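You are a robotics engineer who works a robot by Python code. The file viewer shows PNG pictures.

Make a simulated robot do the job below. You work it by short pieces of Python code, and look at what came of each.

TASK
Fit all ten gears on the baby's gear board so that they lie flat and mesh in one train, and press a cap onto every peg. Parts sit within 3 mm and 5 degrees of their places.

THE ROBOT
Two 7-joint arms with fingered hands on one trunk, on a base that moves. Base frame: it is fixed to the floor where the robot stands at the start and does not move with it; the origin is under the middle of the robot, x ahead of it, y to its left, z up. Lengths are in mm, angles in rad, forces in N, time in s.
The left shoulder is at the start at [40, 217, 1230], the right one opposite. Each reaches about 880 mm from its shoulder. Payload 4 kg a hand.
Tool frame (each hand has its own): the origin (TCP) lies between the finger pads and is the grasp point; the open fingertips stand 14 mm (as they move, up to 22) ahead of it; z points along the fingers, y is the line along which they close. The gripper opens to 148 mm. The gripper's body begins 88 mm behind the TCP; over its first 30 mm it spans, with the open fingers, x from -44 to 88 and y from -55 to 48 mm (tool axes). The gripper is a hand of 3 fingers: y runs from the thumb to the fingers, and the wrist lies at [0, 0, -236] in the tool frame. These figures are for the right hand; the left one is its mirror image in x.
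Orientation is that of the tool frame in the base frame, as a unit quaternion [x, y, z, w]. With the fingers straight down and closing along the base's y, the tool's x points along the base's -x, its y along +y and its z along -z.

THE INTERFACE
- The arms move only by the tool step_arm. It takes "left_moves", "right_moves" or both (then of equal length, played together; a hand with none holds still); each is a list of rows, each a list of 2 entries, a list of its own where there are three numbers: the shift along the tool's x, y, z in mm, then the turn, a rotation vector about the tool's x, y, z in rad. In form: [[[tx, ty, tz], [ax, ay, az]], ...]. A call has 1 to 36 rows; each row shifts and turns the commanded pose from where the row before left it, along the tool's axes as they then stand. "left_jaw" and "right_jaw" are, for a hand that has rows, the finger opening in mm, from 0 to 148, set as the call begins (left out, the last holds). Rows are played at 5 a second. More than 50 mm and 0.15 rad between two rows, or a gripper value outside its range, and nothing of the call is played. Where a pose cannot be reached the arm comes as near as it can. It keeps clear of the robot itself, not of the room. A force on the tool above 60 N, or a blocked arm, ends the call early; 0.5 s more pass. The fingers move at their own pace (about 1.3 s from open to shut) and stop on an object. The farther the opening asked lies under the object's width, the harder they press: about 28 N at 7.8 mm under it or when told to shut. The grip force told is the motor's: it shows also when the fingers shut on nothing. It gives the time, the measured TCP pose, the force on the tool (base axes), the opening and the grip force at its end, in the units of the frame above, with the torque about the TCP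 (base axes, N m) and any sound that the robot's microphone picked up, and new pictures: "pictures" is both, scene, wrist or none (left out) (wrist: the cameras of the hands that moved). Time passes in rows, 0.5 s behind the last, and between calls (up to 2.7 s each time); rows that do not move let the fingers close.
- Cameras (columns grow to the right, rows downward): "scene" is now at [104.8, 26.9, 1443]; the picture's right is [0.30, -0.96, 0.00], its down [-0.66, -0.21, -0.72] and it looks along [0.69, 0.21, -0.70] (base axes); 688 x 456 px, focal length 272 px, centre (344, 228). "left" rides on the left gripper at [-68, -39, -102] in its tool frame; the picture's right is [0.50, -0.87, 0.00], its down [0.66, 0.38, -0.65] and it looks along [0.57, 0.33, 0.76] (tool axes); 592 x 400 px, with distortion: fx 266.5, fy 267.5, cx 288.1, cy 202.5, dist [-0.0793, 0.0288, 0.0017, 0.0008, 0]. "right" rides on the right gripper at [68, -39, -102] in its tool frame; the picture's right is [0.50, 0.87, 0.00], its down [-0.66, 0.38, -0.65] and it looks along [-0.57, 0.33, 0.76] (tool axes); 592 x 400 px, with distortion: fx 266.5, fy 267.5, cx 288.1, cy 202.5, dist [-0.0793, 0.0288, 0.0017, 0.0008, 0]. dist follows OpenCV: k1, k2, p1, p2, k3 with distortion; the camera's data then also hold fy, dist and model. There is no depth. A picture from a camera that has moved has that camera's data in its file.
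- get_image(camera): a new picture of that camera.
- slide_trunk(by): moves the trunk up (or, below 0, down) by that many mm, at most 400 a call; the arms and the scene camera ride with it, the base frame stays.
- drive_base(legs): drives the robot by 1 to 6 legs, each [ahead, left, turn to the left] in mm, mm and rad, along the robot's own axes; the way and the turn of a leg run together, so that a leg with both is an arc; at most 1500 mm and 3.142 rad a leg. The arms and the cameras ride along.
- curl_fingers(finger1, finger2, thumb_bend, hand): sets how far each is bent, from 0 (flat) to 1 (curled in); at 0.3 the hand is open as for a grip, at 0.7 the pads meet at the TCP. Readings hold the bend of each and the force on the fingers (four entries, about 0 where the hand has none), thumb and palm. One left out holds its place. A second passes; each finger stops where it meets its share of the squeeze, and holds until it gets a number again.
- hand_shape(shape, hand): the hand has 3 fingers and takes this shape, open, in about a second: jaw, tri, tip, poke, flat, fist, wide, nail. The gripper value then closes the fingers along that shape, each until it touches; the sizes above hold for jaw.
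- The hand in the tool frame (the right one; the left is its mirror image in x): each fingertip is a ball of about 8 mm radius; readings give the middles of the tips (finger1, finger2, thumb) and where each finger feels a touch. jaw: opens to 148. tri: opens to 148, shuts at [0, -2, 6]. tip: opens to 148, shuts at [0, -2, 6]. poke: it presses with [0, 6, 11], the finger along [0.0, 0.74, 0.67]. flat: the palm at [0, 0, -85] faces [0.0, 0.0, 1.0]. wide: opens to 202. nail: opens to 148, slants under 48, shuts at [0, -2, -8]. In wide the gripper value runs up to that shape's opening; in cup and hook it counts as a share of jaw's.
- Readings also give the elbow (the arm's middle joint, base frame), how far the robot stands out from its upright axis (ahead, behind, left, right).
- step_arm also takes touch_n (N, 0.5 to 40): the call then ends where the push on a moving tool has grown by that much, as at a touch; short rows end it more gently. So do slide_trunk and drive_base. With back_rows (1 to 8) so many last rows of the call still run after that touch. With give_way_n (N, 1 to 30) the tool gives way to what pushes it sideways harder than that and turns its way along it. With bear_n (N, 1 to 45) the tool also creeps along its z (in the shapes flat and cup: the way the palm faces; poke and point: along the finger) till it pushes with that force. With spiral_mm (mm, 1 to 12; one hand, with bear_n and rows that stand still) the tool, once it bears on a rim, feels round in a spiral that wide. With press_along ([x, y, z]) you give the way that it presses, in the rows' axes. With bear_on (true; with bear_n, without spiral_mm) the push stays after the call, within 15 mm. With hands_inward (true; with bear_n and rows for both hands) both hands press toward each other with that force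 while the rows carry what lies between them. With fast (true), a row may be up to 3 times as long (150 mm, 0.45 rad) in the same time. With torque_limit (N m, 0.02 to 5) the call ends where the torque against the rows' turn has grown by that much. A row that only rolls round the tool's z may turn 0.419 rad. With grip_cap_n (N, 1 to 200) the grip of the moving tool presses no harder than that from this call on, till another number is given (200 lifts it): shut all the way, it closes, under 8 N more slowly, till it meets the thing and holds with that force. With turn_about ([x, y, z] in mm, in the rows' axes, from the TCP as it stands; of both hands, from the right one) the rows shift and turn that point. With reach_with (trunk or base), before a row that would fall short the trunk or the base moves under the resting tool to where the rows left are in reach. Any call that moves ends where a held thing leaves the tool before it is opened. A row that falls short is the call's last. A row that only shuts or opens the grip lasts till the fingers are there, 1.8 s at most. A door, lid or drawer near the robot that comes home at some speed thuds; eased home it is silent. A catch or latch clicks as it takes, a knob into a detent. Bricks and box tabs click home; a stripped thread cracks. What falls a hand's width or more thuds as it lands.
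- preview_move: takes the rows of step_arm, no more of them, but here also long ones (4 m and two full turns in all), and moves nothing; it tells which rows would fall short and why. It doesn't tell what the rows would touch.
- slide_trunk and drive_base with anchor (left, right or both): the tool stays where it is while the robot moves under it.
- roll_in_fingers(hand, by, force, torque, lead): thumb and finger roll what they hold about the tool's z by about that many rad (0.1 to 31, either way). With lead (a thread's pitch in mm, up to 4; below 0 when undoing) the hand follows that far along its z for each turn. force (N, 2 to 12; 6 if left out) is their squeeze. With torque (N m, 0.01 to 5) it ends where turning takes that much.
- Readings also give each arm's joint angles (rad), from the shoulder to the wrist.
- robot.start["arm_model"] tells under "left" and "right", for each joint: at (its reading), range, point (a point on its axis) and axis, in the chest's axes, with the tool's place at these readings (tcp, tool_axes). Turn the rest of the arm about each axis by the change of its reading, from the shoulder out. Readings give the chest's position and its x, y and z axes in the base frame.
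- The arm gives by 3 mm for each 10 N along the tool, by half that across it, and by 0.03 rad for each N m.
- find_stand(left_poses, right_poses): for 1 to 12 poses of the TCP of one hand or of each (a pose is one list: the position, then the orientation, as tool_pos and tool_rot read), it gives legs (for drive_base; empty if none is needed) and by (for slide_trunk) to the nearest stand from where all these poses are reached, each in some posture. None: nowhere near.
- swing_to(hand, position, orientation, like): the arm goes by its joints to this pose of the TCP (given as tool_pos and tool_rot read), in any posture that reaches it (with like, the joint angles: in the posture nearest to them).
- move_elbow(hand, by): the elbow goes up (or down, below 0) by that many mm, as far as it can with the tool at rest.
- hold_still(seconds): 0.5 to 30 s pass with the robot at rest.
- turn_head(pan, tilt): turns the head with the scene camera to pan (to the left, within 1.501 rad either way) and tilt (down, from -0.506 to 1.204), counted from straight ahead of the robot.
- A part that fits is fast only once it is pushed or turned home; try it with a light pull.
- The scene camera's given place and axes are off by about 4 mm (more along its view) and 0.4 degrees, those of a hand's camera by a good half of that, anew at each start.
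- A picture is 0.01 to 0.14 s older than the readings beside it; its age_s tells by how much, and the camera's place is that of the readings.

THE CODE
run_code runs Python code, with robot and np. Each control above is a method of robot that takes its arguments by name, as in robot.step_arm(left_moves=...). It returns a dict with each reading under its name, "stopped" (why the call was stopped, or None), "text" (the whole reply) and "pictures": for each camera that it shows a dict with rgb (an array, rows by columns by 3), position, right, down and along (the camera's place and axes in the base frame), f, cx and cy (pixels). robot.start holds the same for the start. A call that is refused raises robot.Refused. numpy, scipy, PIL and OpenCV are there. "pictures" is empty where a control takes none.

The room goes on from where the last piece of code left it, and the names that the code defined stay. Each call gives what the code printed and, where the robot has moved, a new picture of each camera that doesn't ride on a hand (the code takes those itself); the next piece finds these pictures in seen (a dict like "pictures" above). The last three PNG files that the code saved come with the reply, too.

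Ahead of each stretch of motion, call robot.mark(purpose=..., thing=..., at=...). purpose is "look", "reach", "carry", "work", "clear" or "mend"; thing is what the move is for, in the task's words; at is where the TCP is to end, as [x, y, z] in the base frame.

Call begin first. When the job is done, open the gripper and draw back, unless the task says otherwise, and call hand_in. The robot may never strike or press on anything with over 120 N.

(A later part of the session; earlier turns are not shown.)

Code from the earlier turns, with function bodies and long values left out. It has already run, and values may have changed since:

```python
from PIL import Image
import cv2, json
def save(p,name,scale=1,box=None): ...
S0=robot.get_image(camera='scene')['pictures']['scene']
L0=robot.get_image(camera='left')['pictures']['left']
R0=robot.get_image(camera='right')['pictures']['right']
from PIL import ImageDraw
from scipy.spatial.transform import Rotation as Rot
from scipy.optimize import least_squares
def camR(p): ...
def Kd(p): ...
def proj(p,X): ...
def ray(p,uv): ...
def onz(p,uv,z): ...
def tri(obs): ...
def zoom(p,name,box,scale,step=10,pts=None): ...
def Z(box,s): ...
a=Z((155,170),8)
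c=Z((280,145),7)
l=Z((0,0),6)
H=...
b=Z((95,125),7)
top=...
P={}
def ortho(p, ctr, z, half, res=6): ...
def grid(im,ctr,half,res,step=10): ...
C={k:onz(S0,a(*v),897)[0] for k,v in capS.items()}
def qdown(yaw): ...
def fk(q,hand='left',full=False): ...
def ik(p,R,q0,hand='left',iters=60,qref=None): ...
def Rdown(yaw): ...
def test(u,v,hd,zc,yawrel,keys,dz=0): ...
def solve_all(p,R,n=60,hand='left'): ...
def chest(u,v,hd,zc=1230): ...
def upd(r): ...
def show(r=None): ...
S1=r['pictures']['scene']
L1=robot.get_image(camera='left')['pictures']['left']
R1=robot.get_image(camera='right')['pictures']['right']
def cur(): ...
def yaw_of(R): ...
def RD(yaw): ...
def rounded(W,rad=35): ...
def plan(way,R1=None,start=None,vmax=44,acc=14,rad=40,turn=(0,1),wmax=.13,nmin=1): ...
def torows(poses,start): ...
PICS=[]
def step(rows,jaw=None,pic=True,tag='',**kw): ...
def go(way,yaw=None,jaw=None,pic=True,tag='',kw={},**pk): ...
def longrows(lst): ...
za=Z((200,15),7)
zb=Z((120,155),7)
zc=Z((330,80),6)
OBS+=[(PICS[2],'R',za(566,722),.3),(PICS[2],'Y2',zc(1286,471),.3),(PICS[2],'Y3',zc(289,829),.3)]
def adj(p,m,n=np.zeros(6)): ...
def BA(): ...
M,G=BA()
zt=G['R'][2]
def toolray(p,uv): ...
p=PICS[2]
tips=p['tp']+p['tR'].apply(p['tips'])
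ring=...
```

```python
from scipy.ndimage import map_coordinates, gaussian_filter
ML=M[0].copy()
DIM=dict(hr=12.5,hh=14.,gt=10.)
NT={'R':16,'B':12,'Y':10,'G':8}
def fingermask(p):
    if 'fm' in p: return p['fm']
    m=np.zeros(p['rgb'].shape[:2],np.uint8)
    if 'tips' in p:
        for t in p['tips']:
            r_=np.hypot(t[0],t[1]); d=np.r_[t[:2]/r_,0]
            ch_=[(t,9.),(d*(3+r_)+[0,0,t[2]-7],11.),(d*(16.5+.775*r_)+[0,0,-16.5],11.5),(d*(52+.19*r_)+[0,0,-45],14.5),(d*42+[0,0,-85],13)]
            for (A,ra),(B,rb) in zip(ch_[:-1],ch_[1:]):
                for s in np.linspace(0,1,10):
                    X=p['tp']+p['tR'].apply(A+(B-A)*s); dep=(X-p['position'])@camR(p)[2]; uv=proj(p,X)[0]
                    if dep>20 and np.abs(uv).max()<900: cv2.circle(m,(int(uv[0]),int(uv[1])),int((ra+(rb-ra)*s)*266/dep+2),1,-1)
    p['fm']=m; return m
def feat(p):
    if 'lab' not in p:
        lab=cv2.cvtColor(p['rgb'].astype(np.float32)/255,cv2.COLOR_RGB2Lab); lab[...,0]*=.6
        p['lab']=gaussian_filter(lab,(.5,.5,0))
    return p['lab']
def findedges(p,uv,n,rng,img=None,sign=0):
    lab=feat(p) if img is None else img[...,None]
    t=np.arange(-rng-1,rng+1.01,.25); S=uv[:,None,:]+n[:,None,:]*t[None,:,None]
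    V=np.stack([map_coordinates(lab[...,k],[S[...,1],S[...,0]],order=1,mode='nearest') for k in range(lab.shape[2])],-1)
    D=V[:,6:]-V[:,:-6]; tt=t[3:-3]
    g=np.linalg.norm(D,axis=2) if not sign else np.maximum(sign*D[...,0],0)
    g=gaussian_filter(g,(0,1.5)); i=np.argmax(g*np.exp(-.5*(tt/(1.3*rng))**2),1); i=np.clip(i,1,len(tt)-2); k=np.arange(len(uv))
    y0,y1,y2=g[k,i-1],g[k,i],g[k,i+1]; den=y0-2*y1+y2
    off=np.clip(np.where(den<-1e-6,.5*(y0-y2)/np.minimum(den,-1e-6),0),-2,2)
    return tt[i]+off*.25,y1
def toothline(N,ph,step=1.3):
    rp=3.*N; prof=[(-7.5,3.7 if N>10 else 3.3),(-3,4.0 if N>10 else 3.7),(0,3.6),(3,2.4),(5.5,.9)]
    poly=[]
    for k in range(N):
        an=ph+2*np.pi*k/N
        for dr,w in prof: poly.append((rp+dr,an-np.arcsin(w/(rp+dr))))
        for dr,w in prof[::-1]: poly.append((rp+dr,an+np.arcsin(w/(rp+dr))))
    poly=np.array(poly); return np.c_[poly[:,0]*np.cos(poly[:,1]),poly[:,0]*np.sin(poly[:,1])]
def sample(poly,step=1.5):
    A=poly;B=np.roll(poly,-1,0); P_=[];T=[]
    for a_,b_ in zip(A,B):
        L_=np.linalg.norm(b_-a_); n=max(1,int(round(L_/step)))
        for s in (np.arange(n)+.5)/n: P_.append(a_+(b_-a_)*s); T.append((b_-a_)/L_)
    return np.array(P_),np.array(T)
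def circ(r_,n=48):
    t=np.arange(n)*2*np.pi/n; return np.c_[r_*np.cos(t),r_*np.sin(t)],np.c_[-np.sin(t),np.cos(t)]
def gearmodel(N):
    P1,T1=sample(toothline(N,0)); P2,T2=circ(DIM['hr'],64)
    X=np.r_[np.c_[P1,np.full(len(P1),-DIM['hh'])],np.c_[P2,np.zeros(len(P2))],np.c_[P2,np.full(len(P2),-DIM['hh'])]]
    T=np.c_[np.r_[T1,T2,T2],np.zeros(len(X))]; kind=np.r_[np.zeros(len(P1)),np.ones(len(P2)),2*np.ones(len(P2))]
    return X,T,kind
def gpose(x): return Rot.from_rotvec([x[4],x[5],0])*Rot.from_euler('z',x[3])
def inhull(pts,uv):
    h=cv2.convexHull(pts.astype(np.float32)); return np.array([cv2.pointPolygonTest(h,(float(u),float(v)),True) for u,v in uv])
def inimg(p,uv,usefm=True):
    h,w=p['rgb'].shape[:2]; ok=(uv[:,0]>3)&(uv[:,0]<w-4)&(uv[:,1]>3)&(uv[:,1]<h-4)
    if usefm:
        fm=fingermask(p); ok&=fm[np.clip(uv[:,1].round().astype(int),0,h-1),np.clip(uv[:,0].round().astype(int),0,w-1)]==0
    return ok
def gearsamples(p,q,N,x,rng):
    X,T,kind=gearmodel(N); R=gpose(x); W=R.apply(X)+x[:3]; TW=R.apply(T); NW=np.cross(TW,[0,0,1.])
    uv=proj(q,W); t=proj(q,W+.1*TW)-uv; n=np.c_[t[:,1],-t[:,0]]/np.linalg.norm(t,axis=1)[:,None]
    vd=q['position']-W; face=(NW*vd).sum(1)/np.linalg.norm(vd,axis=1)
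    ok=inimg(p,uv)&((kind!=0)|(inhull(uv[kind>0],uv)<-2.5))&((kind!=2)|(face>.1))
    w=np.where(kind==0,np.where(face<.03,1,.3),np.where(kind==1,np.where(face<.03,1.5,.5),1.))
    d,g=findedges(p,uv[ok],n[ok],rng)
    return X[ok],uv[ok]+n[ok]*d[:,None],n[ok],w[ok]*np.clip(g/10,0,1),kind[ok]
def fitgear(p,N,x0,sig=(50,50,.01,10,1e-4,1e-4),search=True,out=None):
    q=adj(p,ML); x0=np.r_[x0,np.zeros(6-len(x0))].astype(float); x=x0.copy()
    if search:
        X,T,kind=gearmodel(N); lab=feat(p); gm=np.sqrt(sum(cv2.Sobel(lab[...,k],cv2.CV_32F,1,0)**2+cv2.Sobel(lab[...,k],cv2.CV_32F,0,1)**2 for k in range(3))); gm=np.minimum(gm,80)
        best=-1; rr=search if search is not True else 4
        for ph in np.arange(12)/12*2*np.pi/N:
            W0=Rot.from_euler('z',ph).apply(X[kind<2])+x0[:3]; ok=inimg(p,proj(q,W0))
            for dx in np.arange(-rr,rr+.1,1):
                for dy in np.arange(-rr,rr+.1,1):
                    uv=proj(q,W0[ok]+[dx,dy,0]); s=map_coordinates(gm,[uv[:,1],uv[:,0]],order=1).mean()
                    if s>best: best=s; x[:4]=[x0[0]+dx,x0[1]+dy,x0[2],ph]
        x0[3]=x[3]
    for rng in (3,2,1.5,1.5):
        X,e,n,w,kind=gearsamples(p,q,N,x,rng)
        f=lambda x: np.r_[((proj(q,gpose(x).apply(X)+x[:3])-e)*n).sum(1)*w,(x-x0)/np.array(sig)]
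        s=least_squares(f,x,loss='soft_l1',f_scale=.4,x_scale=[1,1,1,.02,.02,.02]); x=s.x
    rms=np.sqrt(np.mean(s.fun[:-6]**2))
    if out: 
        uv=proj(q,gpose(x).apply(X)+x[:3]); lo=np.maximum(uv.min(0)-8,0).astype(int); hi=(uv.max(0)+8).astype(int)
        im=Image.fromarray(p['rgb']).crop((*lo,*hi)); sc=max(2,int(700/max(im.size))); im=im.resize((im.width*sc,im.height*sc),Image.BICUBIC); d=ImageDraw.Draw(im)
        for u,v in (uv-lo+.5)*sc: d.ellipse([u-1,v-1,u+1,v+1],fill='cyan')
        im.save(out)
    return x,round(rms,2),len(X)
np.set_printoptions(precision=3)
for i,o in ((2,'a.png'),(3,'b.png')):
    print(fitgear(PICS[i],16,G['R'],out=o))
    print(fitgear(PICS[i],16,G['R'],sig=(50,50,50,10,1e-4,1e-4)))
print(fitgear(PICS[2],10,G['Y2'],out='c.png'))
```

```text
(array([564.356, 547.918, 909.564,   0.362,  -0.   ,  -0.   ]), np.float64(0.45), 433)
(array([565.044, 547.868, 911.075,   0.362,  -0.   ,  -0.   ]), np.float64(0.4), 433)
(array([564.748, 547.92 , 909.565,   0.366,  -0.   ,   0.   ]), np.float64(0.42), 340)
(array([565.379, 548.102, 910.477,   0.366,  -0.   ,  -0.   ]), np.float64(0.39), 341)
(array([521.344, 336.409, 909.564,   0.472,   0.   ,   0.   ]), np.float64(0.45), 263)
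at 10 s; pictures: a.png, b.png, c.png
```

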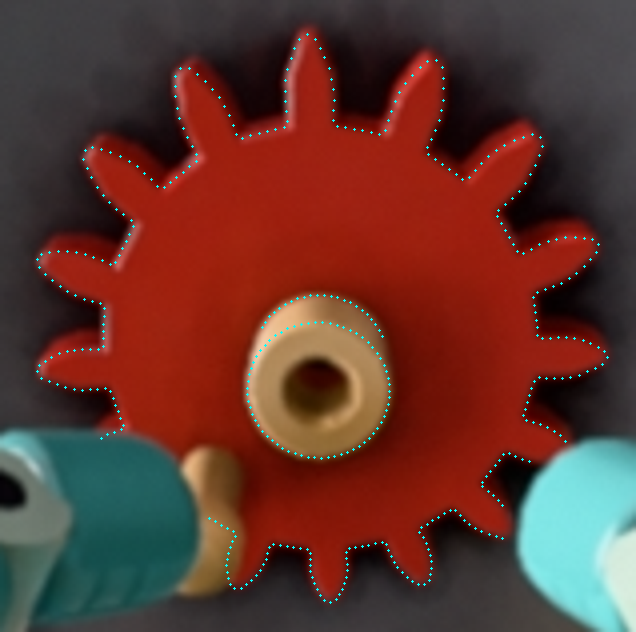

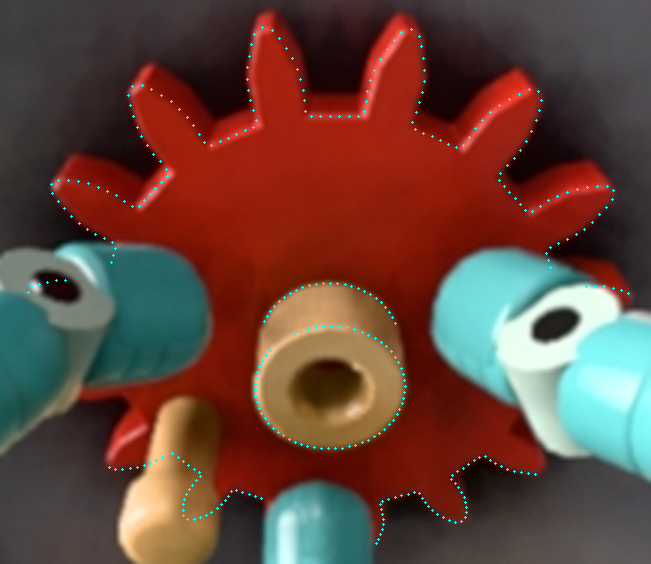

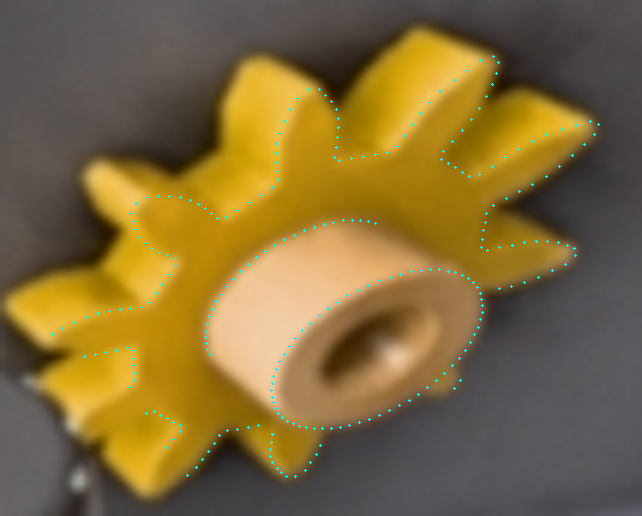

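```python
DIM['hr']=12.8
p0,R0_=cur()
poses=[(np.array([564.5,548,913.5]),RD(.70))]+[(np.array([564.5,548,z]),RD(.70)) for z in (911.5,910,908.5,907,905.5)]
rows=torows(poses,(p0,R0_))+[[[0,0,-1.],[0,0,0]]]
r=step(rows,touch_n=2,back_rows=1,tag='R touch'); print(r['text'])
print(fitgear(PICS[-1],16,np.r_[564.5,548,909.6,.364],search=False,out='a.png'))
```

```text
t 11.2 stop None pos [564.4 546.7 912.3] yaw 0.702 tilt [3. 3.] F [-0.5 -0.2 -1.4] open 41.8 grip 0.0 q [ 1.148  2.14  -1.894  1.332 -1.445  1.159 -1.47 ] elb [ 340.  451. 1291.]
   >> ["left joints allow a turn about the tool's z of: [1.396, -5.934]", 'a touch in row 4; it went on from row 7']
   pic 4 R touch
time_s: 11.2
left_tool_pos: [564.4, 546.7, 912.3]
left_tool_rot: [-0.344, 0.939, 0.001, 0.002]
left_contact_force: [-0.5, -0.2, -1.4]
left_torque: [0.03, -0.01, 0.0]
left_opening: 41.8
left_grasp_force: 0.0
left_shape: jaw
left_bend: [0.59, 0.58, 0.58]
left_finger forces: [0.0, 0.0, 0.0, 0.1, 0.0, 0.0]
left_fingertips: [[-24.6, 14.0, 6.8], [25.6, 15.3, 6.3], [-0.6, -29.3, 6.2]]
left_joint angles: [1.148, 2.14, -1.894, 1.332, -1.445, 1.159, -1.47]
left_elbow: [339.7, 450.8, 1290.8]
right_tool_pos: [390.6, -271.7, 1199.5]
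right_tool_rot: [0.342, 0.94, 0.001, -0.001]
right_contact_force: [0.3, 0.3, 0.0]
right_torque: [0.02, 0.0, 0.03]
right_opening: 147.8
right_grasp_force: 0.0
right_shape: jaw
right_bend: [0.3, 0.3, 0.3]
right_finger forces: [0.0, 0.0, 0.0, 0.0, 0.0, 0.0]
right_fingertips: [[71.1, 41.3, 6.1], [-70.7, 41.0, 5.1], [0.3, -81.9, 6.9]]
right_joint angles: [1.95, 0.192, -1.351, 1.763, -1.922, 2.208, 2.447]
right_elbow: [206.9, -476.0, 1371.3]
left joints allow a turn about the tool's z of: [1.396, -5.934]
a touch in row 4; it went on from row 7
trunk travel left (down, up): [-399.0, 106.0]
robot x, y, heading: [83.9, -36.8, -0.694]
stands out: [465.0, 276.0, 844.0, 312.0]
chest position: [89.7, -39.0, 1227.5]
chest axes: [[0.7673, -0.6413, -0.0021], [0.6413, 0.7673, -0.0026], [0.0033, 0.0006, 1.0]]
head pan, tilt: [0.979, 0.852]
(array([563.601, 546.99 , 909.599,   0.364,  -0.   ,  -0.   ]), np.float64(0.38), 338)
at 11 s; pictures: scene, a.png
```

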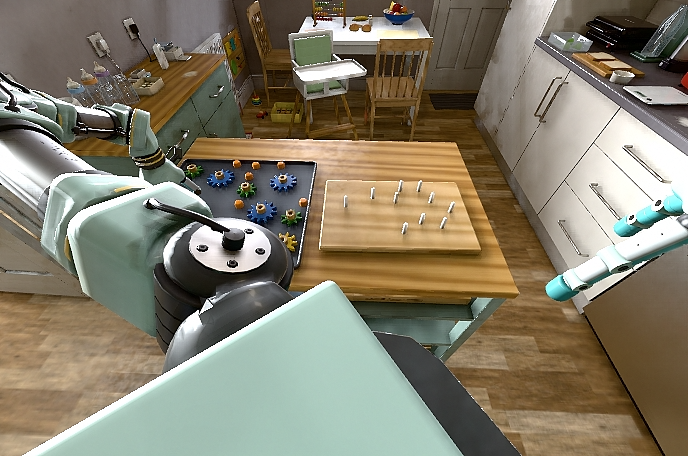

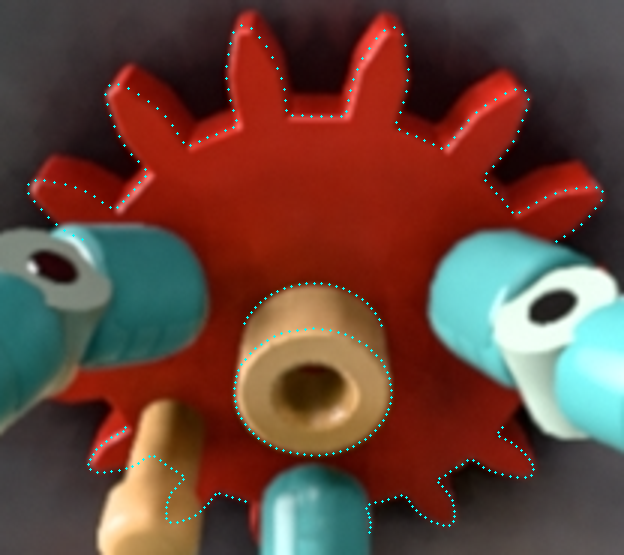

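```python
ZG=910.6
Z0=[[0,0,0],[0,0,0]]
r=step([Z0],jaw=0,grip_cap_n=20,tag='R grip'); print(r['left_fingertips'],r['left_finger forces'])
def held(p,N,x0=None,out=None,sig=(50,50,.5,10,1e-4,1e-4)):
    if x0 is None:
        x,rms,n=fitgear(p,N,np.r_[p['tp'][:2],p['tp'][2]-1.6],sig=sig,search=3,out=out)
    else:
        x,rms,n=fitgear(p,N,x0,sig=sig,search=False,out=out)
    loc=p['tR'].inv().apply(x[:3]-p['tp']); rel=(x[3]-yaw_of(p['tR']))%(2*np.pi/N)
    print('   gear',x,rms,n,'in tool',loc,'rel phase',round(rel,3)); return x,loc,rel
x,loc,rel=held(PICS[-1],16,np.r_[564.5,547,ZG,.364],out='a.png')
```

```text
t 13.0 stop None pos [564.9 546.6 912.3] yaw 0.702 tilt [3. 3.] F [-0.9 -0.7 -0.2] open 21.0 grip 19.8 q [ 1.147  2.14  -1.892  1.33  -1.445  1.159 -1.47 ] elb [ 340.  451. 1291.]
   >> ["left joints allow a turn about the tool's z of: [1.396, -5.934]"]
   pic 5 R grip
[[-15.2, 8.6, 6.3], [15.3, 7.9, 4.7], [0.4, -16.7, 5.3]] [18.4, 17.5, 0.0, 0.0, 17.7, 0.0]
   gear [564.073 546.225 910.407   0.373  -0.      0.   ] 0.32 260 in tool [0.882 0.247 1.89 ] rel phase 0.064
at 13 s; pictures: scene, a.png
```

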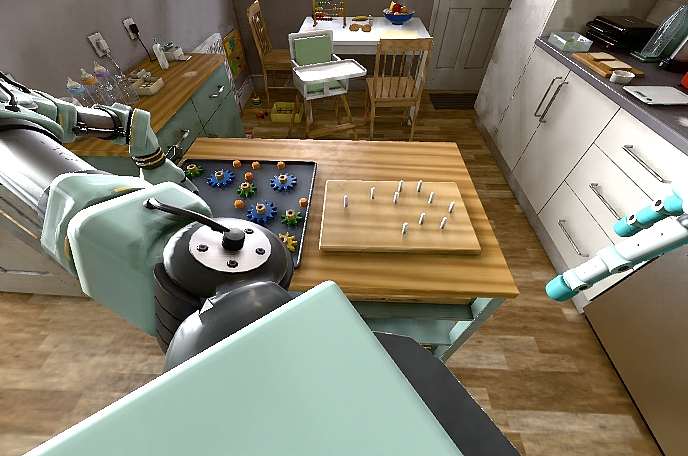

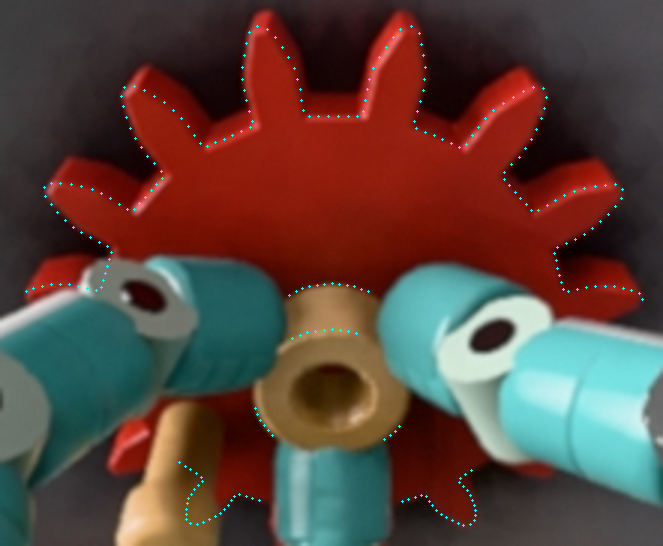

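```python
HELD=dict(N=16,loc=loc,rel=rel)
robot.mark(purpose='carry',thing='red gear',at=[706,120,929])
r=go([[565,546.6,990],[662,166,988]],0.0,tag='R wayin',turn=(.1,1),rad=50)
save(PICS[-1],'l.png',2.5)
p=PICS[-1]
x,loc,rel=held(p,16,np.r_[p['tp']+p['tR'].apply(HELD['loc']),HELD['rel']+yaw_of(p['tR'])],out='a.png',sig=(50,50,2,10,.05,.05))
```

```text
t 16.3 stop None pos [662.  166.6 986.3] yaw -0.004 tilt [-0. -4.] F [ 0.4  1.  -0.6] open 21.0 grip 20.1 q [ 0.618  1.737 -0.768  1.993 -2.004  1.649 -1.065] elb [ 485.  384. 1276.]
   >> ["left joints allow a turn about the tool's z of: [1.92, -4.014]"]
   pic 6 R wayin
   gear [661.621 165.687 984.361   0.04    0.007   0.021] 0.44 259 in tool [ 0.375 -0.906  1.943] rel phase 0.044
at 16 s; pictures: scene, l.png, a.png
```

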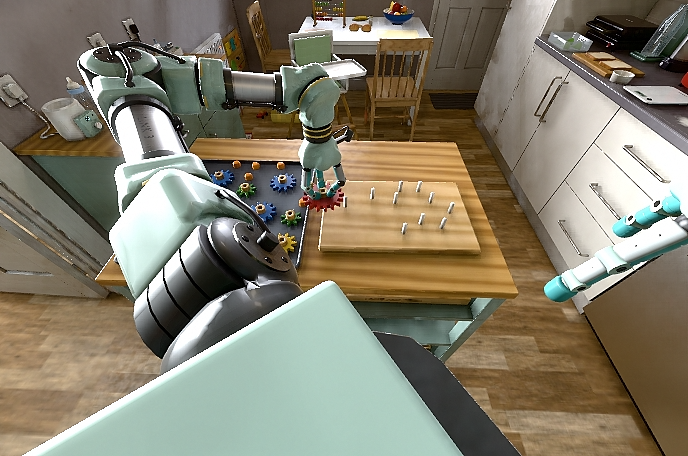

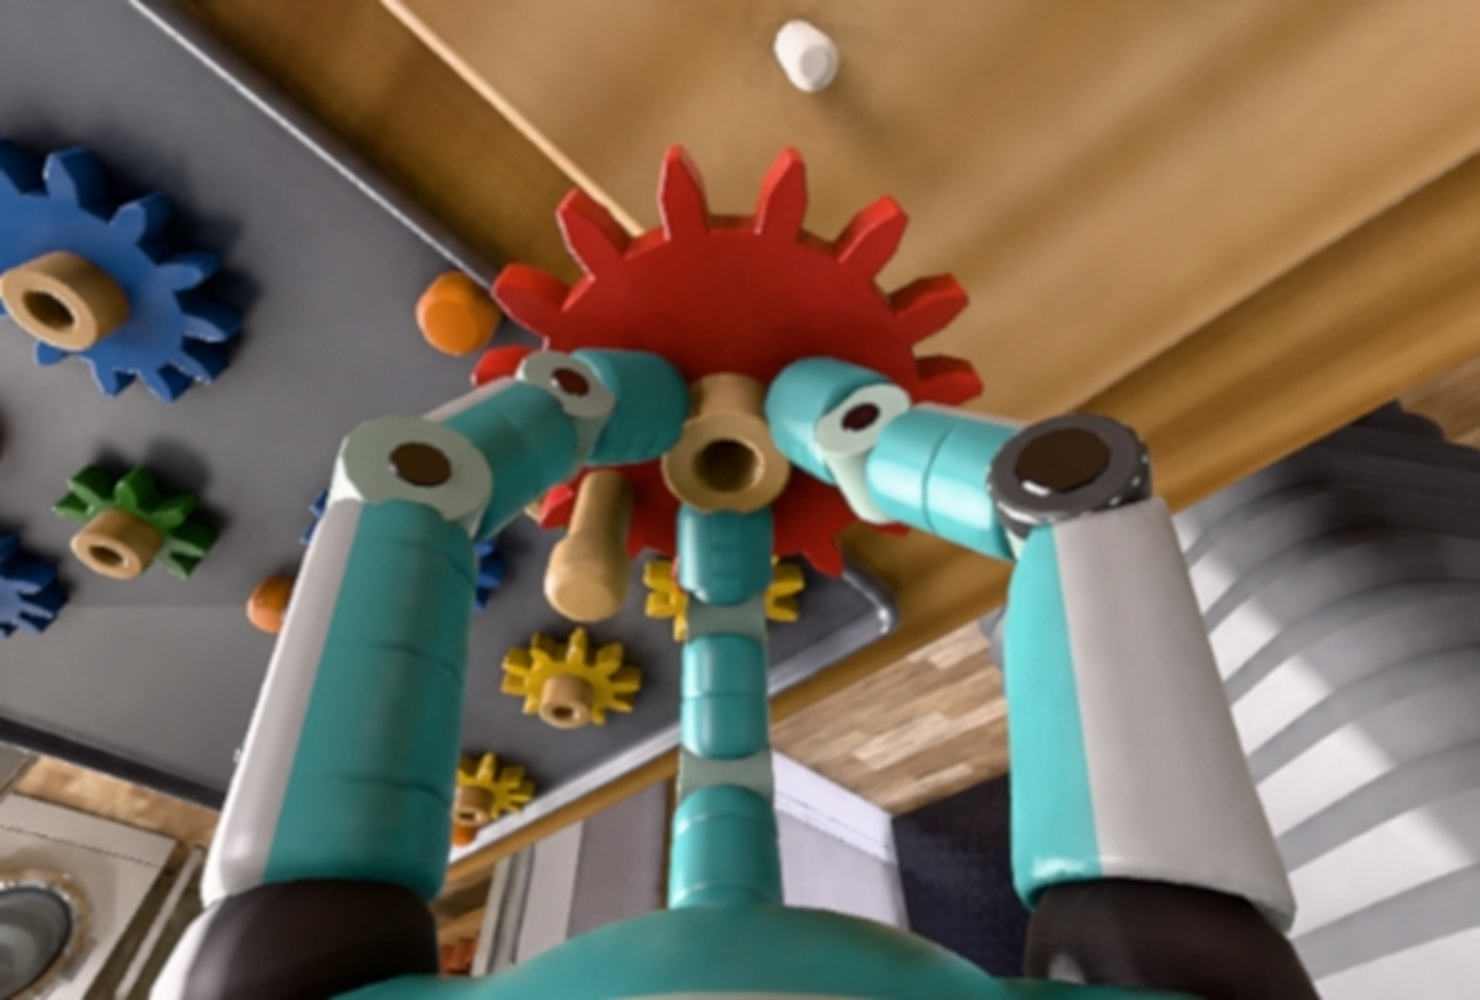

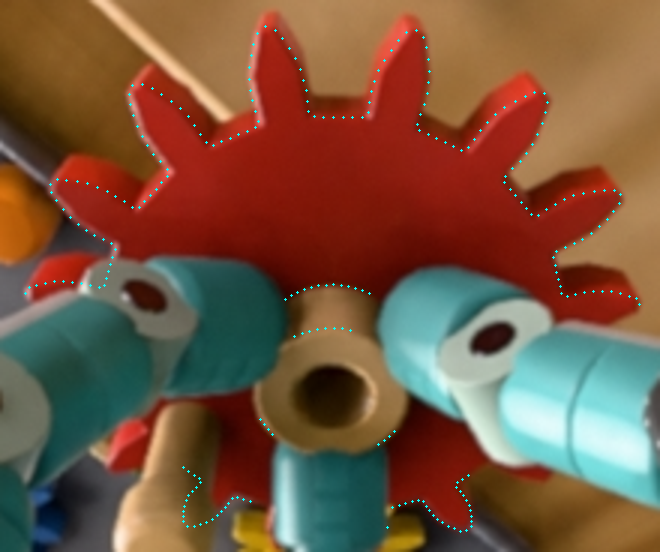

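```python
zoom(PICS[6],'a.png',(295,0,350,50),14,5)
zoom(L1,'b.png',(135,35,215,135),9)
zoom(R1,'c.png',(355,170,460,265),9)
```

```text
at 16 s; pictures: a.png, b.png, c.png
```

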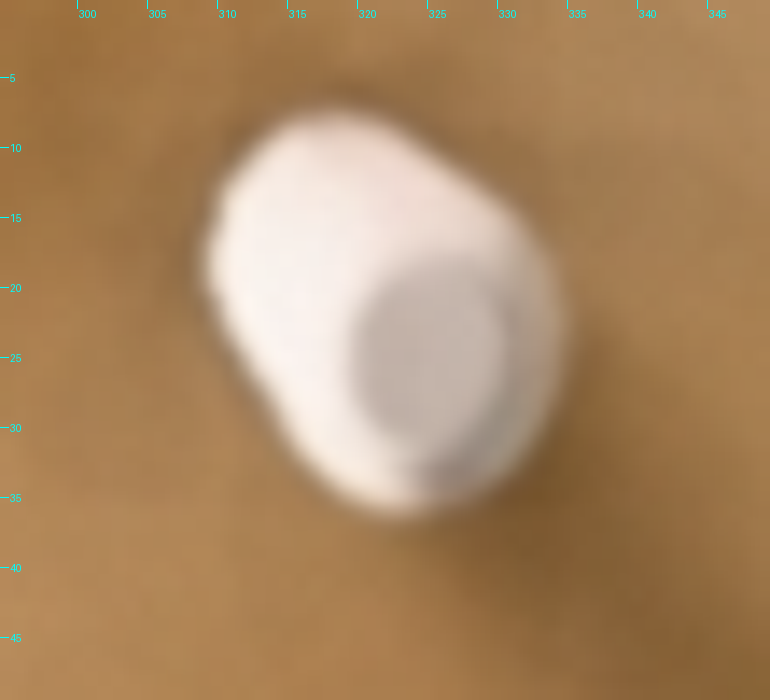

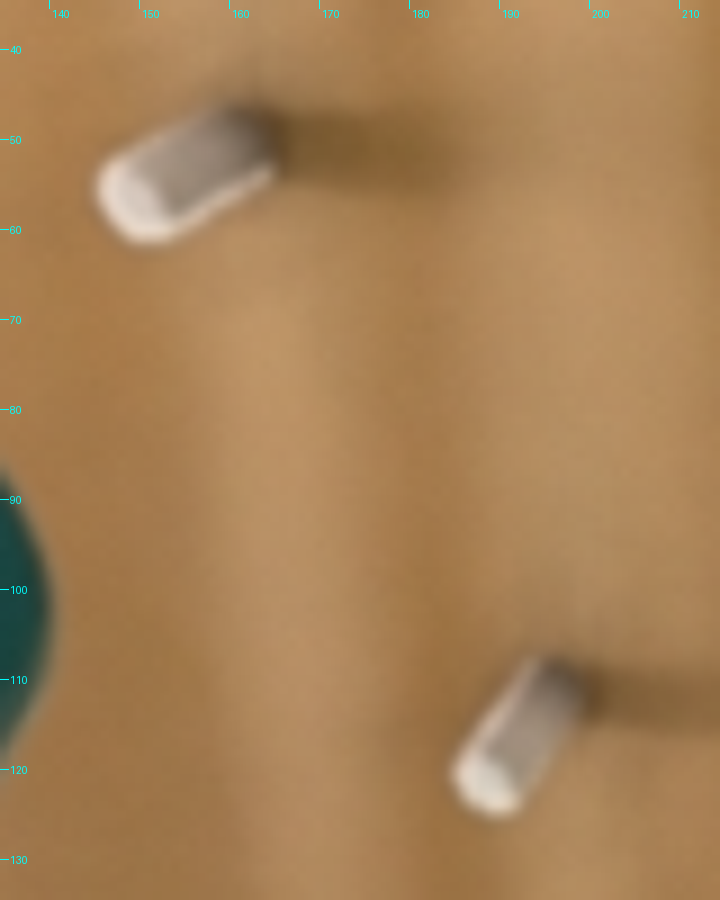

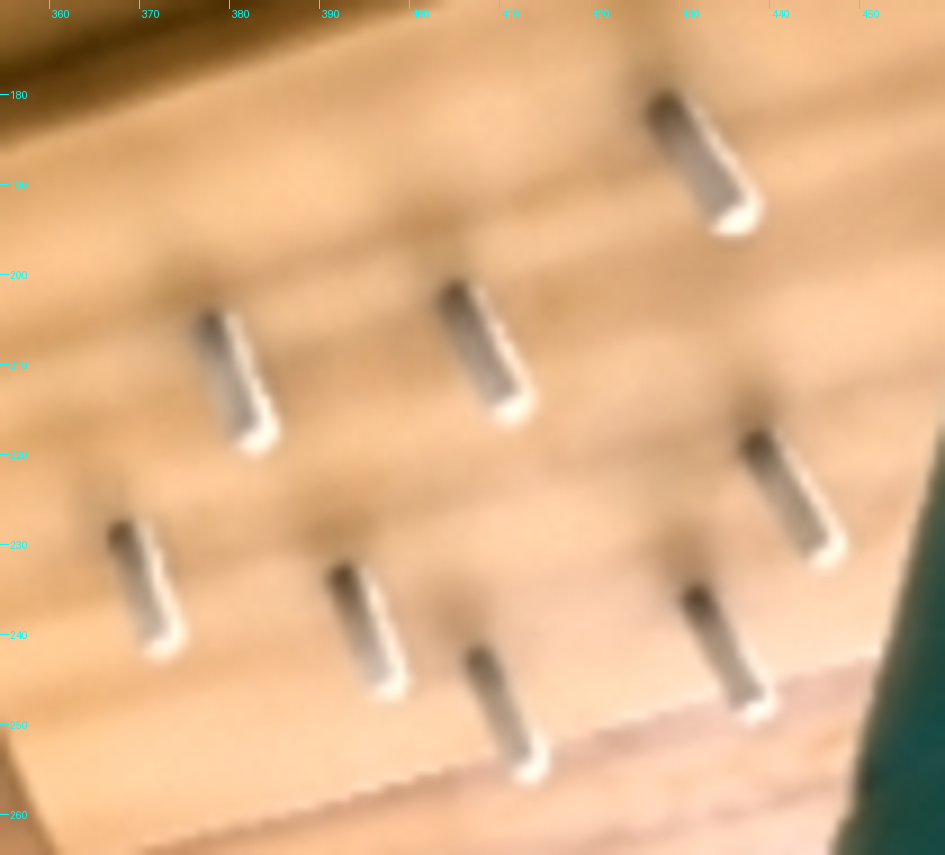

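```python
DIM.update(pr=5.,ph=36.,pc=3.,ptr=3.)
def pegprof(h=None): return [(DIM['ptr'],0),(DIM['pr'],-DIM['pc']),(DIM['pr'],-(h or DIM['ph']))]
def silh(q,prof,x,R=None,step=1.2):
    R=R or Rot.identity()
    X=np.vstack([np.c_[circ(r_,60)[0],np.full(60,z)] for r_,z in prof]); uv=proj(q,R.apply(X)+x[:3])
    idx=cv2.convexHull(uv.astype(np.float32),returnPoints=False).ravel(); cen=uv[idx].mean(0)
    XS=[];NS=[];acc=0
    for i,j in zip(idx,np.roll(idx,-1)):
        d=uv[j]-uv[i]; L_=np.linalg.norm(d)
        if L_<1e-6: continue
        n=np.array([d[1],-d[0]])/L_; n*=np.sign(n@(uv[i]-cen))
        while acc<L_: XS.append(X[i]+(X[j]-X[i])*acc/L_); NS.append(n); acc+=step
        acc-=L_
    return np.array(XS),np.array(NS)
def satimg(p):
    if 'sat' not in p:
        f=gaussian_filter(p['rgb'].astype(float),(.5,.5,0)); p['sat']=100*(f[...,0]-f[...,2])/(f[...,0]+10)
    return p['sat']
def overlay(p,uv,out,size=500):
    lo=np.maximum(uv.min(0)-10,0).astype(int); hi=(uv.max(0)+10).astype(int)
    im=Image.fromarray(p['rgb']).crop((*lo,*hi)); sc=max(2,int(size/max(im.size))); im=im.resize((im.width*sc,im.height*sc),Image.BICUBIC); d=ImageDraw.Draw(im)
    for u,v in (uv-lo+.5)*sc: d.ellipse([u-1,v-1,u+1,v+1],fill='cyan')
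    if isinstance(out,list): out.append(im)
    else: im.save(out)
def sheet(ims,name,cols=4):
    w=max(i.width for i in ims);h=max(i.height for i in ims); cols=min(cols,len(ims)); S=Image.new('RGB',(w*cols,h*((len(ims)-1)//cols+1)))
    for k,i in enumerate(ims): S.paste(i,(k%cols*w,k//cols*h))
    S.save(name)
def camadj(p): return adj(p,{'l':ML,'r':M[1],'s':M[2]}[p.get('cam','l')])
def fitrev(p,prof,x0,img=None,sign=0,search=5,zsig=.01,out=None,zmin=-1e9,size=350,keep=None):
    q=camadj(p); x0=np.array(x0,float); x=x0.copy(); I=feat(p) if img is None else img[...,None]
    def samp(x):
        X,n=silh(q,prof,x); uv=proj(q,X+x); ok=inimg(p,uv)&(X[:,2]>=zmin)
        if keep is not None: ok&=keep(uv)
        return X[ok],n[ok],ok.mean()
    X,n,fr=samp(x)
    if len(X)<8: return None
    if search:
        best=-1e9
        for dx in np.arange(-search,search+.1,.7):
            for dy in np.arange(-search,search+.1,.7):
                uv=proj(q,X+x0+[dx,dy,0]); A,B=uv+n*1.2,uv-n*1.2
                D=np.stack([map_coordinates(I[...,k],[A[:,1],A[:,0]],order=1)-map_coordinates(I[...,k],[B[:,1],B[:,0]],order=1) for k in range(I.shape[2])],-1)
                s=(sign*D[:,0]).mean() if sign else np.minimum(np.linalg.norm(D,axis=1),30).mean()
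                if s>best: best=s; x=x0+[dx,dy,0]
    gr=0
    for rng in (2,1.5,1.5):
        X,n,fr=samp(x)
        if len(X)<8: return None
        uv=proj(q,X+x); d,g=findedges(p,uv,n,rng,img,sign); e=uv+n*d[:,None]; w=np.clip(g/8,0,1)
        f=lambda y: np.r_[(((proj(q,X+y[:3])-e)*n).sum(1)+y[3])*w,(y[:3]-x0)/[50,50,zsig],y[3]/.3]
        s=least_squares(f,np.r_[x,gr],loss='soft_l1',f_scale=.3); x=s.x[:3]; gr=s.x[3]
    if out is not None: overlay(p,proj(q,X+x),out,size)
    return x,round(float(np.sqrt(np.mean(s.fun[:-4]**2))),2),round(float(fr),2),round(float(gr),2)
def fitpeg(p,x0,h=None,**k): return fitrev(p,pegprof(h),x0,satimg(p),1,**k)
ims=[]
ZP=937
for k in P: P[k]=onz(camadj(R0),b(*top[k]),ZP-1)[0]+[0,0,1]
for p,ks in ((PICS[6],'j'),(L1,'ij'),(R0,'abcdefghij'),(R1,'abcdefgh')):
    for k in ks: print(p.get('cam','l'),k,fitpeg(p,P[k],out=ims,search=7,size=250))
sheet(ims,'a.png',6)
```

```text
l j (array([706.794, 119.594, 937.   ]), 0.12, 1.0, 0.59)
l i (array([759.637,  56.437, 937.   ]), 0.42, 1.0, 0.33)
l j (array([706.58 , 121.547, 937.   ]), 0.26, 1.0, 0.29)
r a (array([654.736, -51.443, 937.   ]), 0.5, 1.0, 0.04)
r b (array([700.325, -90.53 , 937.   ]), 0.67, 1.0, -0.11)
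r c (array([ 699.899, -144.349,  937.   ]), 0.53, 1.0, -0.43)
r d (array([ 762.806, -161.455,  937.   ]), 0.21, 1.0, -0.65)
r e (array([ 790.079, -107.244,  937.   ]), 0.41, 1.0, -0.55)
r f (array([828.743, -69.021, 937.   ]), 0.39, 1.0, -0.48)
r g (array([816.754, -17.289, 937.   ]), 0.51, 1.0, -0.08)
r h (array([760.627, -12.352, 937.   ]), 0.74, 1.0, 0.15)
r i (array([760.808,  53.803, 937.   ]), 0.76, 1.0, 0.26)
r j (array([707.435, 122.221, 937.   ]), 0.63, 1.0, -0.81)
r a (array([655.384, -45.83 , 937.   ]), 0.47, 1.0, -0.0)
r b (array([701.246, -85.657, 937.   ]), 0.52, 1.0, 0.19)
r c (array([ 700.137, -140.526,  937.   ]), 0.3, 1.0, 0.16)
r d (array([ 765.879, -156.925,  937.   ]), 0.59, 1.0, -0.16)
r e (array([ 791.014, -102.25 ,  937.   ]), 0.78, 1.0, -0.19)
r f (array([830.242, -63.993, 937.   ]), 0.35, 1.0, -0.05)
r g (array([817.164,  -9.009, 937.   ]), 0.52, 1.0, -0.61)
r h (array([761.88 ,  -6.225, 937.   ]), 0.45, 1.0, 0.0)
at 16 s; pictures: a.png
```

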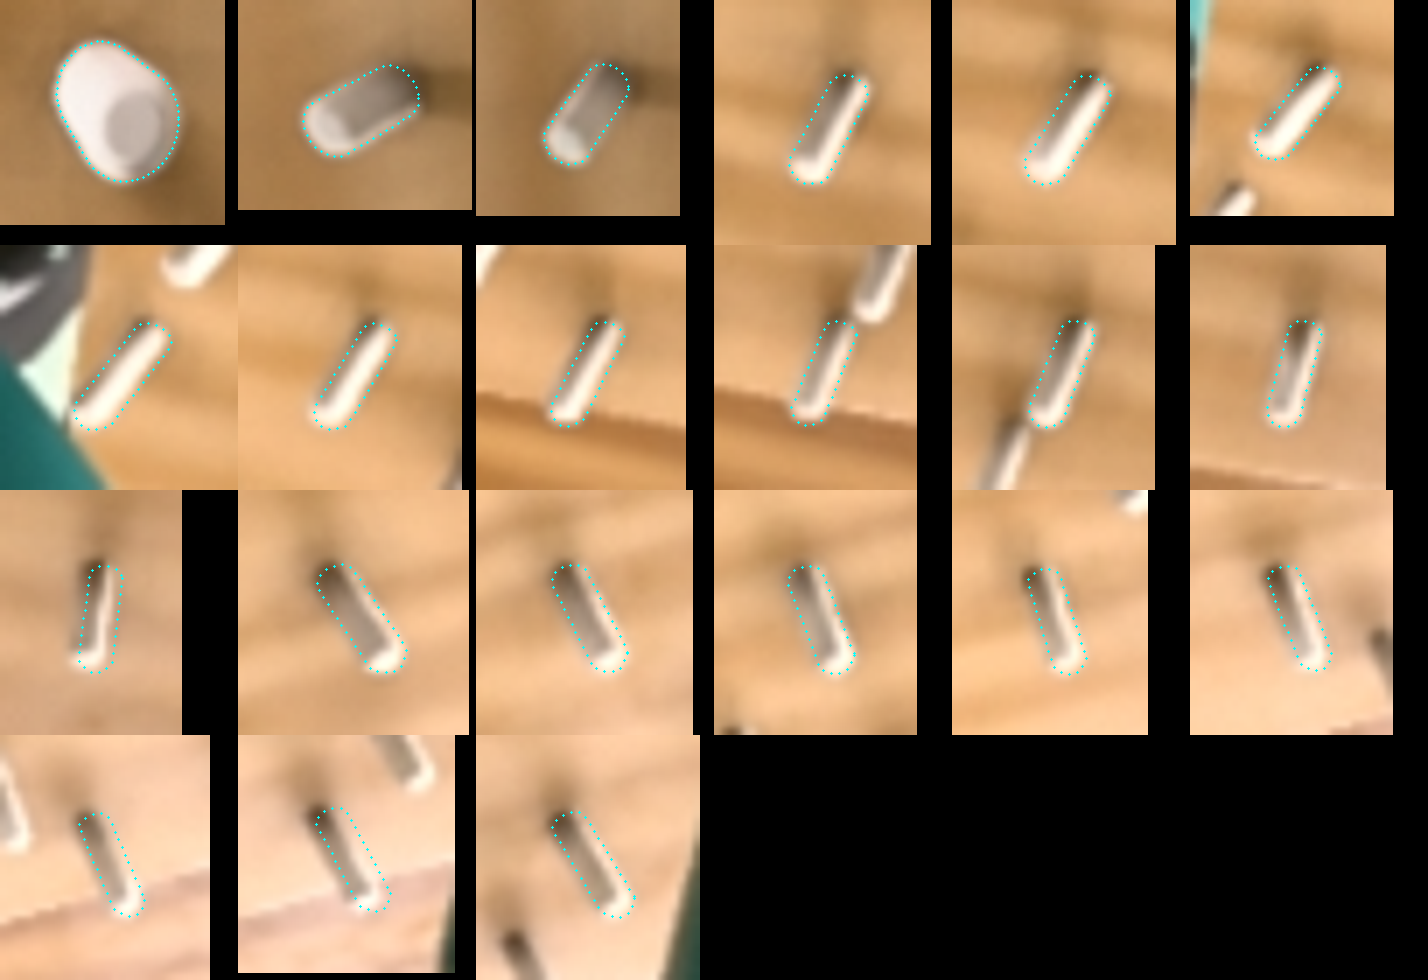

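```python
for p in (S0,R0,L0): p['stand']=0
def add_gear_obs(p,ks,sig=.35):
    for k in ks:
        uv=proj(camadj(p),G[k])[0]
        if (G[k]-p['position'])@camR(p)[2]<60 or not inimg(p,uv[None])[0]: continue
        x,rms,n=fitgear(p,NT[k[0]],np.r_[G[k][:2],ZG],search=2)
        print('  ',k,x[:4],rms,n)
        if n>120 and rms<.6:
            OBS[:]=[o for o in OBS if not(o[0] is p and o[1]==k)]
            OBS.append((p,k,proj(camadj(p),x[:3])[0],sig)); PH[k]=x[3]%(2*np.pi/NT[k[0]])
PH={}
for i in (1,2,3,4): print(i); add_gear_obs(PICS[i],list(G))
print(6); add_gear_obs(PICS[6],[k for k in G if k!='R'])
def add_peg_obs(p,ks,sig=.35,out=None,**kw):
    for k in ks:
        uv=proj(camadj(p),P[k])[0]
        if (P[k]-p['position'])@camR(p)[2]<60 or not inimg(p,uv[None])[0]: continue
        f=fitpeg(p,np.r_[P[k][:2],ZP],out=out,**kw); print('  ',k,f)
        if f and f[2]>.6:
            OBS[:]=[o for o in OBS if not(o[0] is p and o[1]==k)]
            OBS.append((p,k,proj(camadj(p),f[0])[0],sig))
ZP=940;DIM['ph']=37
add_peg_obs(PICS[6],'j',.3); add_peg_obs(L1,'ij',search=7); add_peg_obs(R0,'abcdefghij',.6,search=7); add_peg_obs(R1,'abcdefgh',.6,search=8)
def BA(verbose=True):
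    global M,ML,ZG,ZP,NOI
    keys=sorted({o[1] for o in OBS}); pics=list({id(o[0]):o[0] for o in OBS}.values()); pid={id(p):i for i,p in enumerate(pics)}
    cams={'l':0,'r':1,'s':2}; npic=len(pics)
    cls=lambda k: 0 if k in G else (1 if k in P else 2)
    byp=[[o for o in OBS if o[0] is p] for p in pics]
    dat=[(np.array([keys.index(o[1]) for o in b_]),np.array([o[2] for o in b_]),np.array([o[3] for o in b_])[:,None]) for b_ in byp]
    kc=np.array([cls(k) for k in keys])
    def unpack(x): return x[:18].reshape(3,6),x[18:24].reshape(2,3),x[24:27],x[27:27+6*npic].reshape(-1,6),x[27+6*npic:].reshape(-1,2)
    def f(x):
        M_,B_,z,N,XY=unpack(x); X=np.c_[XY,z[kc]]; res=[]
        for i,p in enumerate(pics):
            Xi=X[dat[i][0]]; st=p.get('stand',1)
            if st!=STAND:
                bb=B_[0 if st==0 else 1]; Xi=Xi+np.c_[bb[0]-bb[2]*Xi[:,1],bb[1]+bb[2]*Xi[:,0],0*Xi[:,0]]
            res.append(((proj(adj(p,M_[cams[p.get('cam','l')]],N[i]),Xi)-dat[i][1])/dat[i][2]).ravel())
        sg=np.array([[1.5]*3+[.003]*3]*2+[[3,3,4]+[.005]*3])
        return np.r_[np.concatenate(res),(M_/sg).ravel(),(B_/[1.5,1.5,.002]).ravel(),(N/np.array([.45]*3+[.0015]*3)).ravel(),(z-[910.6,940,903])/[1,10,10]]
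    A={**G,**P,**C}
    x0=np.r_[M.ravel(),np.zeros(6),ZG,ZP,903,np.zeros(6*npic),np.ravel([A[k][:2] for k in keys])]
    s=least_squares(f,x0,x_scale='jac',loss='soft_l1',f_scale=2); M_,B_,z,N,XY=unpack(s.x)
    sd=np.sqrt(np.diag(np.linalg.inv(s.jac.T@s.jac)))
    M=M_; ML=M[0].copy(); ZG,ZP=z[0],z[1]
    for i,k in enumerate(keys): (G,P,C)[cls(k)][k]=np.r_[XY[i],z[cls(k)]]
    print('cost',round(s.cost,1),len(OBS),'z',z,sd[24:27],'\nML',ML*[1,1,1,1e3,1e3,1e3],sd[:6]*[1,1,1,1e3,1e3,1e3],'stand',B_.ravel())
    NOI={id(p):N[i] for i,p in enumerate(pics)}
STAND=1
BA(); print(P); print(G); print(PH)
print(fitpeg(PICS[6],P['j']))
```

```text
1
   B1 [627.883 340.222 910.6     0.202] 0.59 348
   B2 [762.896 336.934 910.6     0.135] 0.42 350
   B3 [725.542 535.761 910.6     0.424] 0.42 329
   G1 [630.077 253.639 910.6     0.121] 0.48 196
   G2 [698.867 429.494 910.6     0.577] 0.4 182
   G3 [732.334 640.062 910.6     0.059] 0.58 162
   R [564.394 545.026 910.6     0.377] 0.61 460
   Y1 [540.348 236.731 910.6     0.06 ] 0.54 295
   Y2 [520.882 337.503 910.6     0.483] 0.7 281
   Y3 [463.903 459.501 910.6     0.278] 0.63 269
2
   R [564.883 547.902 910.6     0.362] 0.4 433
   Y2 [521.981 337.614 910.6     0.473] 0.51 260
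   Y3 [462.016 462.866 910.6     0.244] 0.6 157
3
   R [565.561 548.164 910.599   0.365] 0.46 343
   Y2 [522.962 336.906 910.6     0.455] 0.37 183
   Y3 [462.836 462.979 910.6     0.252] 0.41 257
4
   R [564.419 547.156 910.599   0.363] 0.55 340
   Y2 [521.657 336.458 910.6     0.458] 0.43 160
   Y3 [462.04  462.396 910.6     0.253] 0.5 265
6
   B2 [764.201 335.939 910.6     0.124] 0.61 267
   G2 [700.355 427.183 910.6     0.57 ] 0.39 178
   Y2 [523.003 336.829 910.6     0.465] 0.35 287
   Y3 [461.403 461.859 910.6     0.27 ] 0.63 251
   j (array([707.196, 119.716, 940.   ]), 0.14, 1.0, 0.32)
   i (array([758.64 ,  55.496, 940.   ]), 0.48, 1.0, 0.22)
   j (array([705.987, 120.094, 940.   ]), 0.36, 1.0, 0.19)
   a (array([652.145, -51.21 , 940.   ]), 0.55, 1.0, 0.01)
   b (array([697.883, -90.053, 940.   ]), 0.65, 1.0, -0.19)
   c (array([ 697.203, -143.386,  940.   ]), 0.49, 1.0, -0.55)
   d (array([ 759.876, -160.484,  940.   ]), 0.24, 1.0, -0.73)
   e (array([ 786.782, -106.637,  940.   ]), 0.38, 1.0, -0.62)
   f (array([825.099, -68.623, 940.   ]), 0.37, 1.0, -0.54)
   g (array([813.464, -17.185, 940.   ]), 0.55, 1.0, -0.16)
   h (array([757.522, -12.418, 940.   ]), 0.75, 1.0, 0.09)
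   i (array([757.875,  53.437, 940.   ]), 0.8, 1.0, 0.15)
   j (array([704.618, 121.36 , 940.   ]), 0.6, 1.0, -0.95)
   a (array([652.873, -47.362, 940.   ]), 0.54, 1.0, -0.01)
   b (array([698.138, -87.051, 940.   ]), 0.52, 1.0, 0.18)
   c (array([ 697.242, -141.394,  940.   ]), 0.42, 1.0, 0.11)
   d (array([ 762.458, -157.674,  940.   ]), 0.67, 1.0, -0.2)
   e (array([ 787.662, -103.131,  940.   ]), 0.81, 1.0, -0.29)
   f (array([826.139, -65.62 , 940.   ]), 0.4, 1.0, -0.06)
   g (array([813.71 , -10.545, 940.   ]), 0.54, 1.0, -0.83)
   h (array([758.556,  -8.079, 940.   ]), 0.52, 1.0, -0.03)
cost 17.4 62 z [910.595 940.184 903.   ] [ 0.809  1.229 10.   ] 
ML [-0.483  0.272  0.299  0.735 -2.312 -2.417] [1.074 0.914 0.984 1.907 1.957 1.661] stand [-0.859 -0.823 -0.     0.    -0.    -0.   ]
{'a': array([652.798, -49.461, 940.184]), 'b': array([698.326, -88.617, 940.184]), 'c': array([ 697.653, -142.243,  940.184]), 'd': array([ 761.24 , -159.182,  940.184]), 'e': array([ 787.313, -105.068,  940.184]), 'f': array([825.775, -67.384, 940.184]), 'g': array([813.236, -14.337, 940.184]), 'h': array([758.153, -10.621, 940.184]), 'i': array([758.935,  55.654, 940.184]), 'j': array([706.49 , 120.404, 940.184])}
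{'B1': array([628.079, 340.812, 910.595]), 'B2': array([763.357, 337.34 , 910.595]), 'B3': array([725.902, 535.399, 910.595]), 'G1': array([630.47 , 253.612, 910.595]), 'G2': array([699.284, 428.989, 910.595]), 'G3': array([732.759, 640.033, 910.595]), 'R': array([564.599, 547.835, 910.595]), 'Y1': array([540.653, 236.955, 910.595]), 'Y2': array([522.097, 337.394, 910.595]), 'Y3': array([462.699, 463.227, 910.595])}
{'B1': np.float64(0.20175262317640313), 'B2': np.float64(0.134907861781364), 'B3': np.float64(0.4235157547099048), 'G1': np.float64(0.12091164060524956), 'G2': np.float64(0.5704164109741549), 'G3': np.float64(0.05855166845256446), 'Y1': np.float64(0.05957223453161628), 'R': np.float64(0.3631526260758602), 'Y2': np.float64(0.46472778625000427), 'Y3': np.float64(0.2529265799937819)}
(array([706.968, 120.035, 940.184]), 0.13, 1.0, 0.34)
at 16 s; pictures: none, as the robot has not moved
```

```python
p=PICS[6]
x,loc,rel=held(p,16,np.r_[p['tp']+p['tR'].apply(HELD['loc']),HELD['rel']+yaw_of(p['tR'])],sig=(50,50,1,10,.02,.02))
bot=x[:3]+gpose(x).apply([0,0,-24.]); pj=fitpeg(p,P['j'])[0]
T=p['tp'][:2]+pj[:2]-bot[:2]; print(T)
r=go([[*T,985],[*T,970]],0.0,tag='R over',vmax=25,acc=9,rad=20)
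```

```text
gear [661.239 166.046 984.395   0.041   0.006   0.02 ] 0.44 259 in tool [ 0.758 -0.549  1.908] rel phase 0.045
[708.215 120.437]
t 18.9 stop None pos [708.  120.8 970.5] yaw 0.004 tilt [-2.  2.] F [-0.3  0.5 -2.1] open 21.0 grip 20.8 q [ 0.648  1.447 -0.609  1.815 -2.323  2.004 -1.22 ] elb [ 529.  344. 1194.]
   >> ["left joints allow a turn about the tool's z of: [1.745, -4.538]"]
   pic 7 R over
at 19 s; pictures: scene
```

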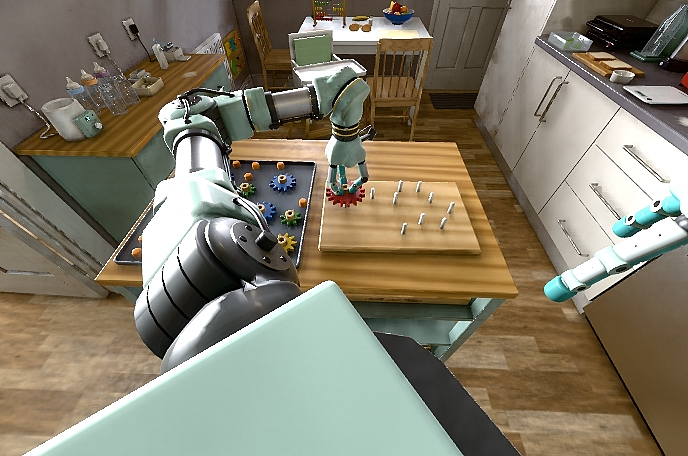

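```python
def down(T,zs,yaw,**kw):
    p0,R0_=cur(); R1=R0_*Rot.from_rotvec(.6*(R0_.inv()*RD(yaw)).as_rotvec())
    return step(torows([(np.r_[T[:2],z],R1) for z in zs],(p0,R0_)),**kw)
r=down(T,[967,963,958,953,948,943,938,934,931,929,927,925.5],0,touch_n=6,tag='R down')
print(r['left_torque'])
p=PICS[-1]; x,loc,rel=held(p,16,np.r_[p['tp']+p['tR'].apply(loc),rel+yaw_of(p['tR'])],sig=(50,50,1,10,.02,.02))
save(p,'l.png',2.5)
```

```text
t 21.7 stop None pos [707.3 120.7 927. ] yaw 0.004 tilt [-2.  2.] F [ 0.1  1.3 -0.2] open 21.2 grip 20.1 q [ 0.545  1.426 -0.625  1.801 -2.297  1.848 -1.143] elb [ 529.  339. 1180.]
   >> ["left joints allow a turn about the tool's z of: [1.92, -4.538]"]
   pic 8 R down
[-0.04, 0.0, 0.04]
   gear [706.948 120.349 925.411   0.051   0.009   0.016] 0.5 259 in tool [ 0.351 -0.353  1.589] rel phase 0.047
at 22 s; pictures: scene, l.png
```

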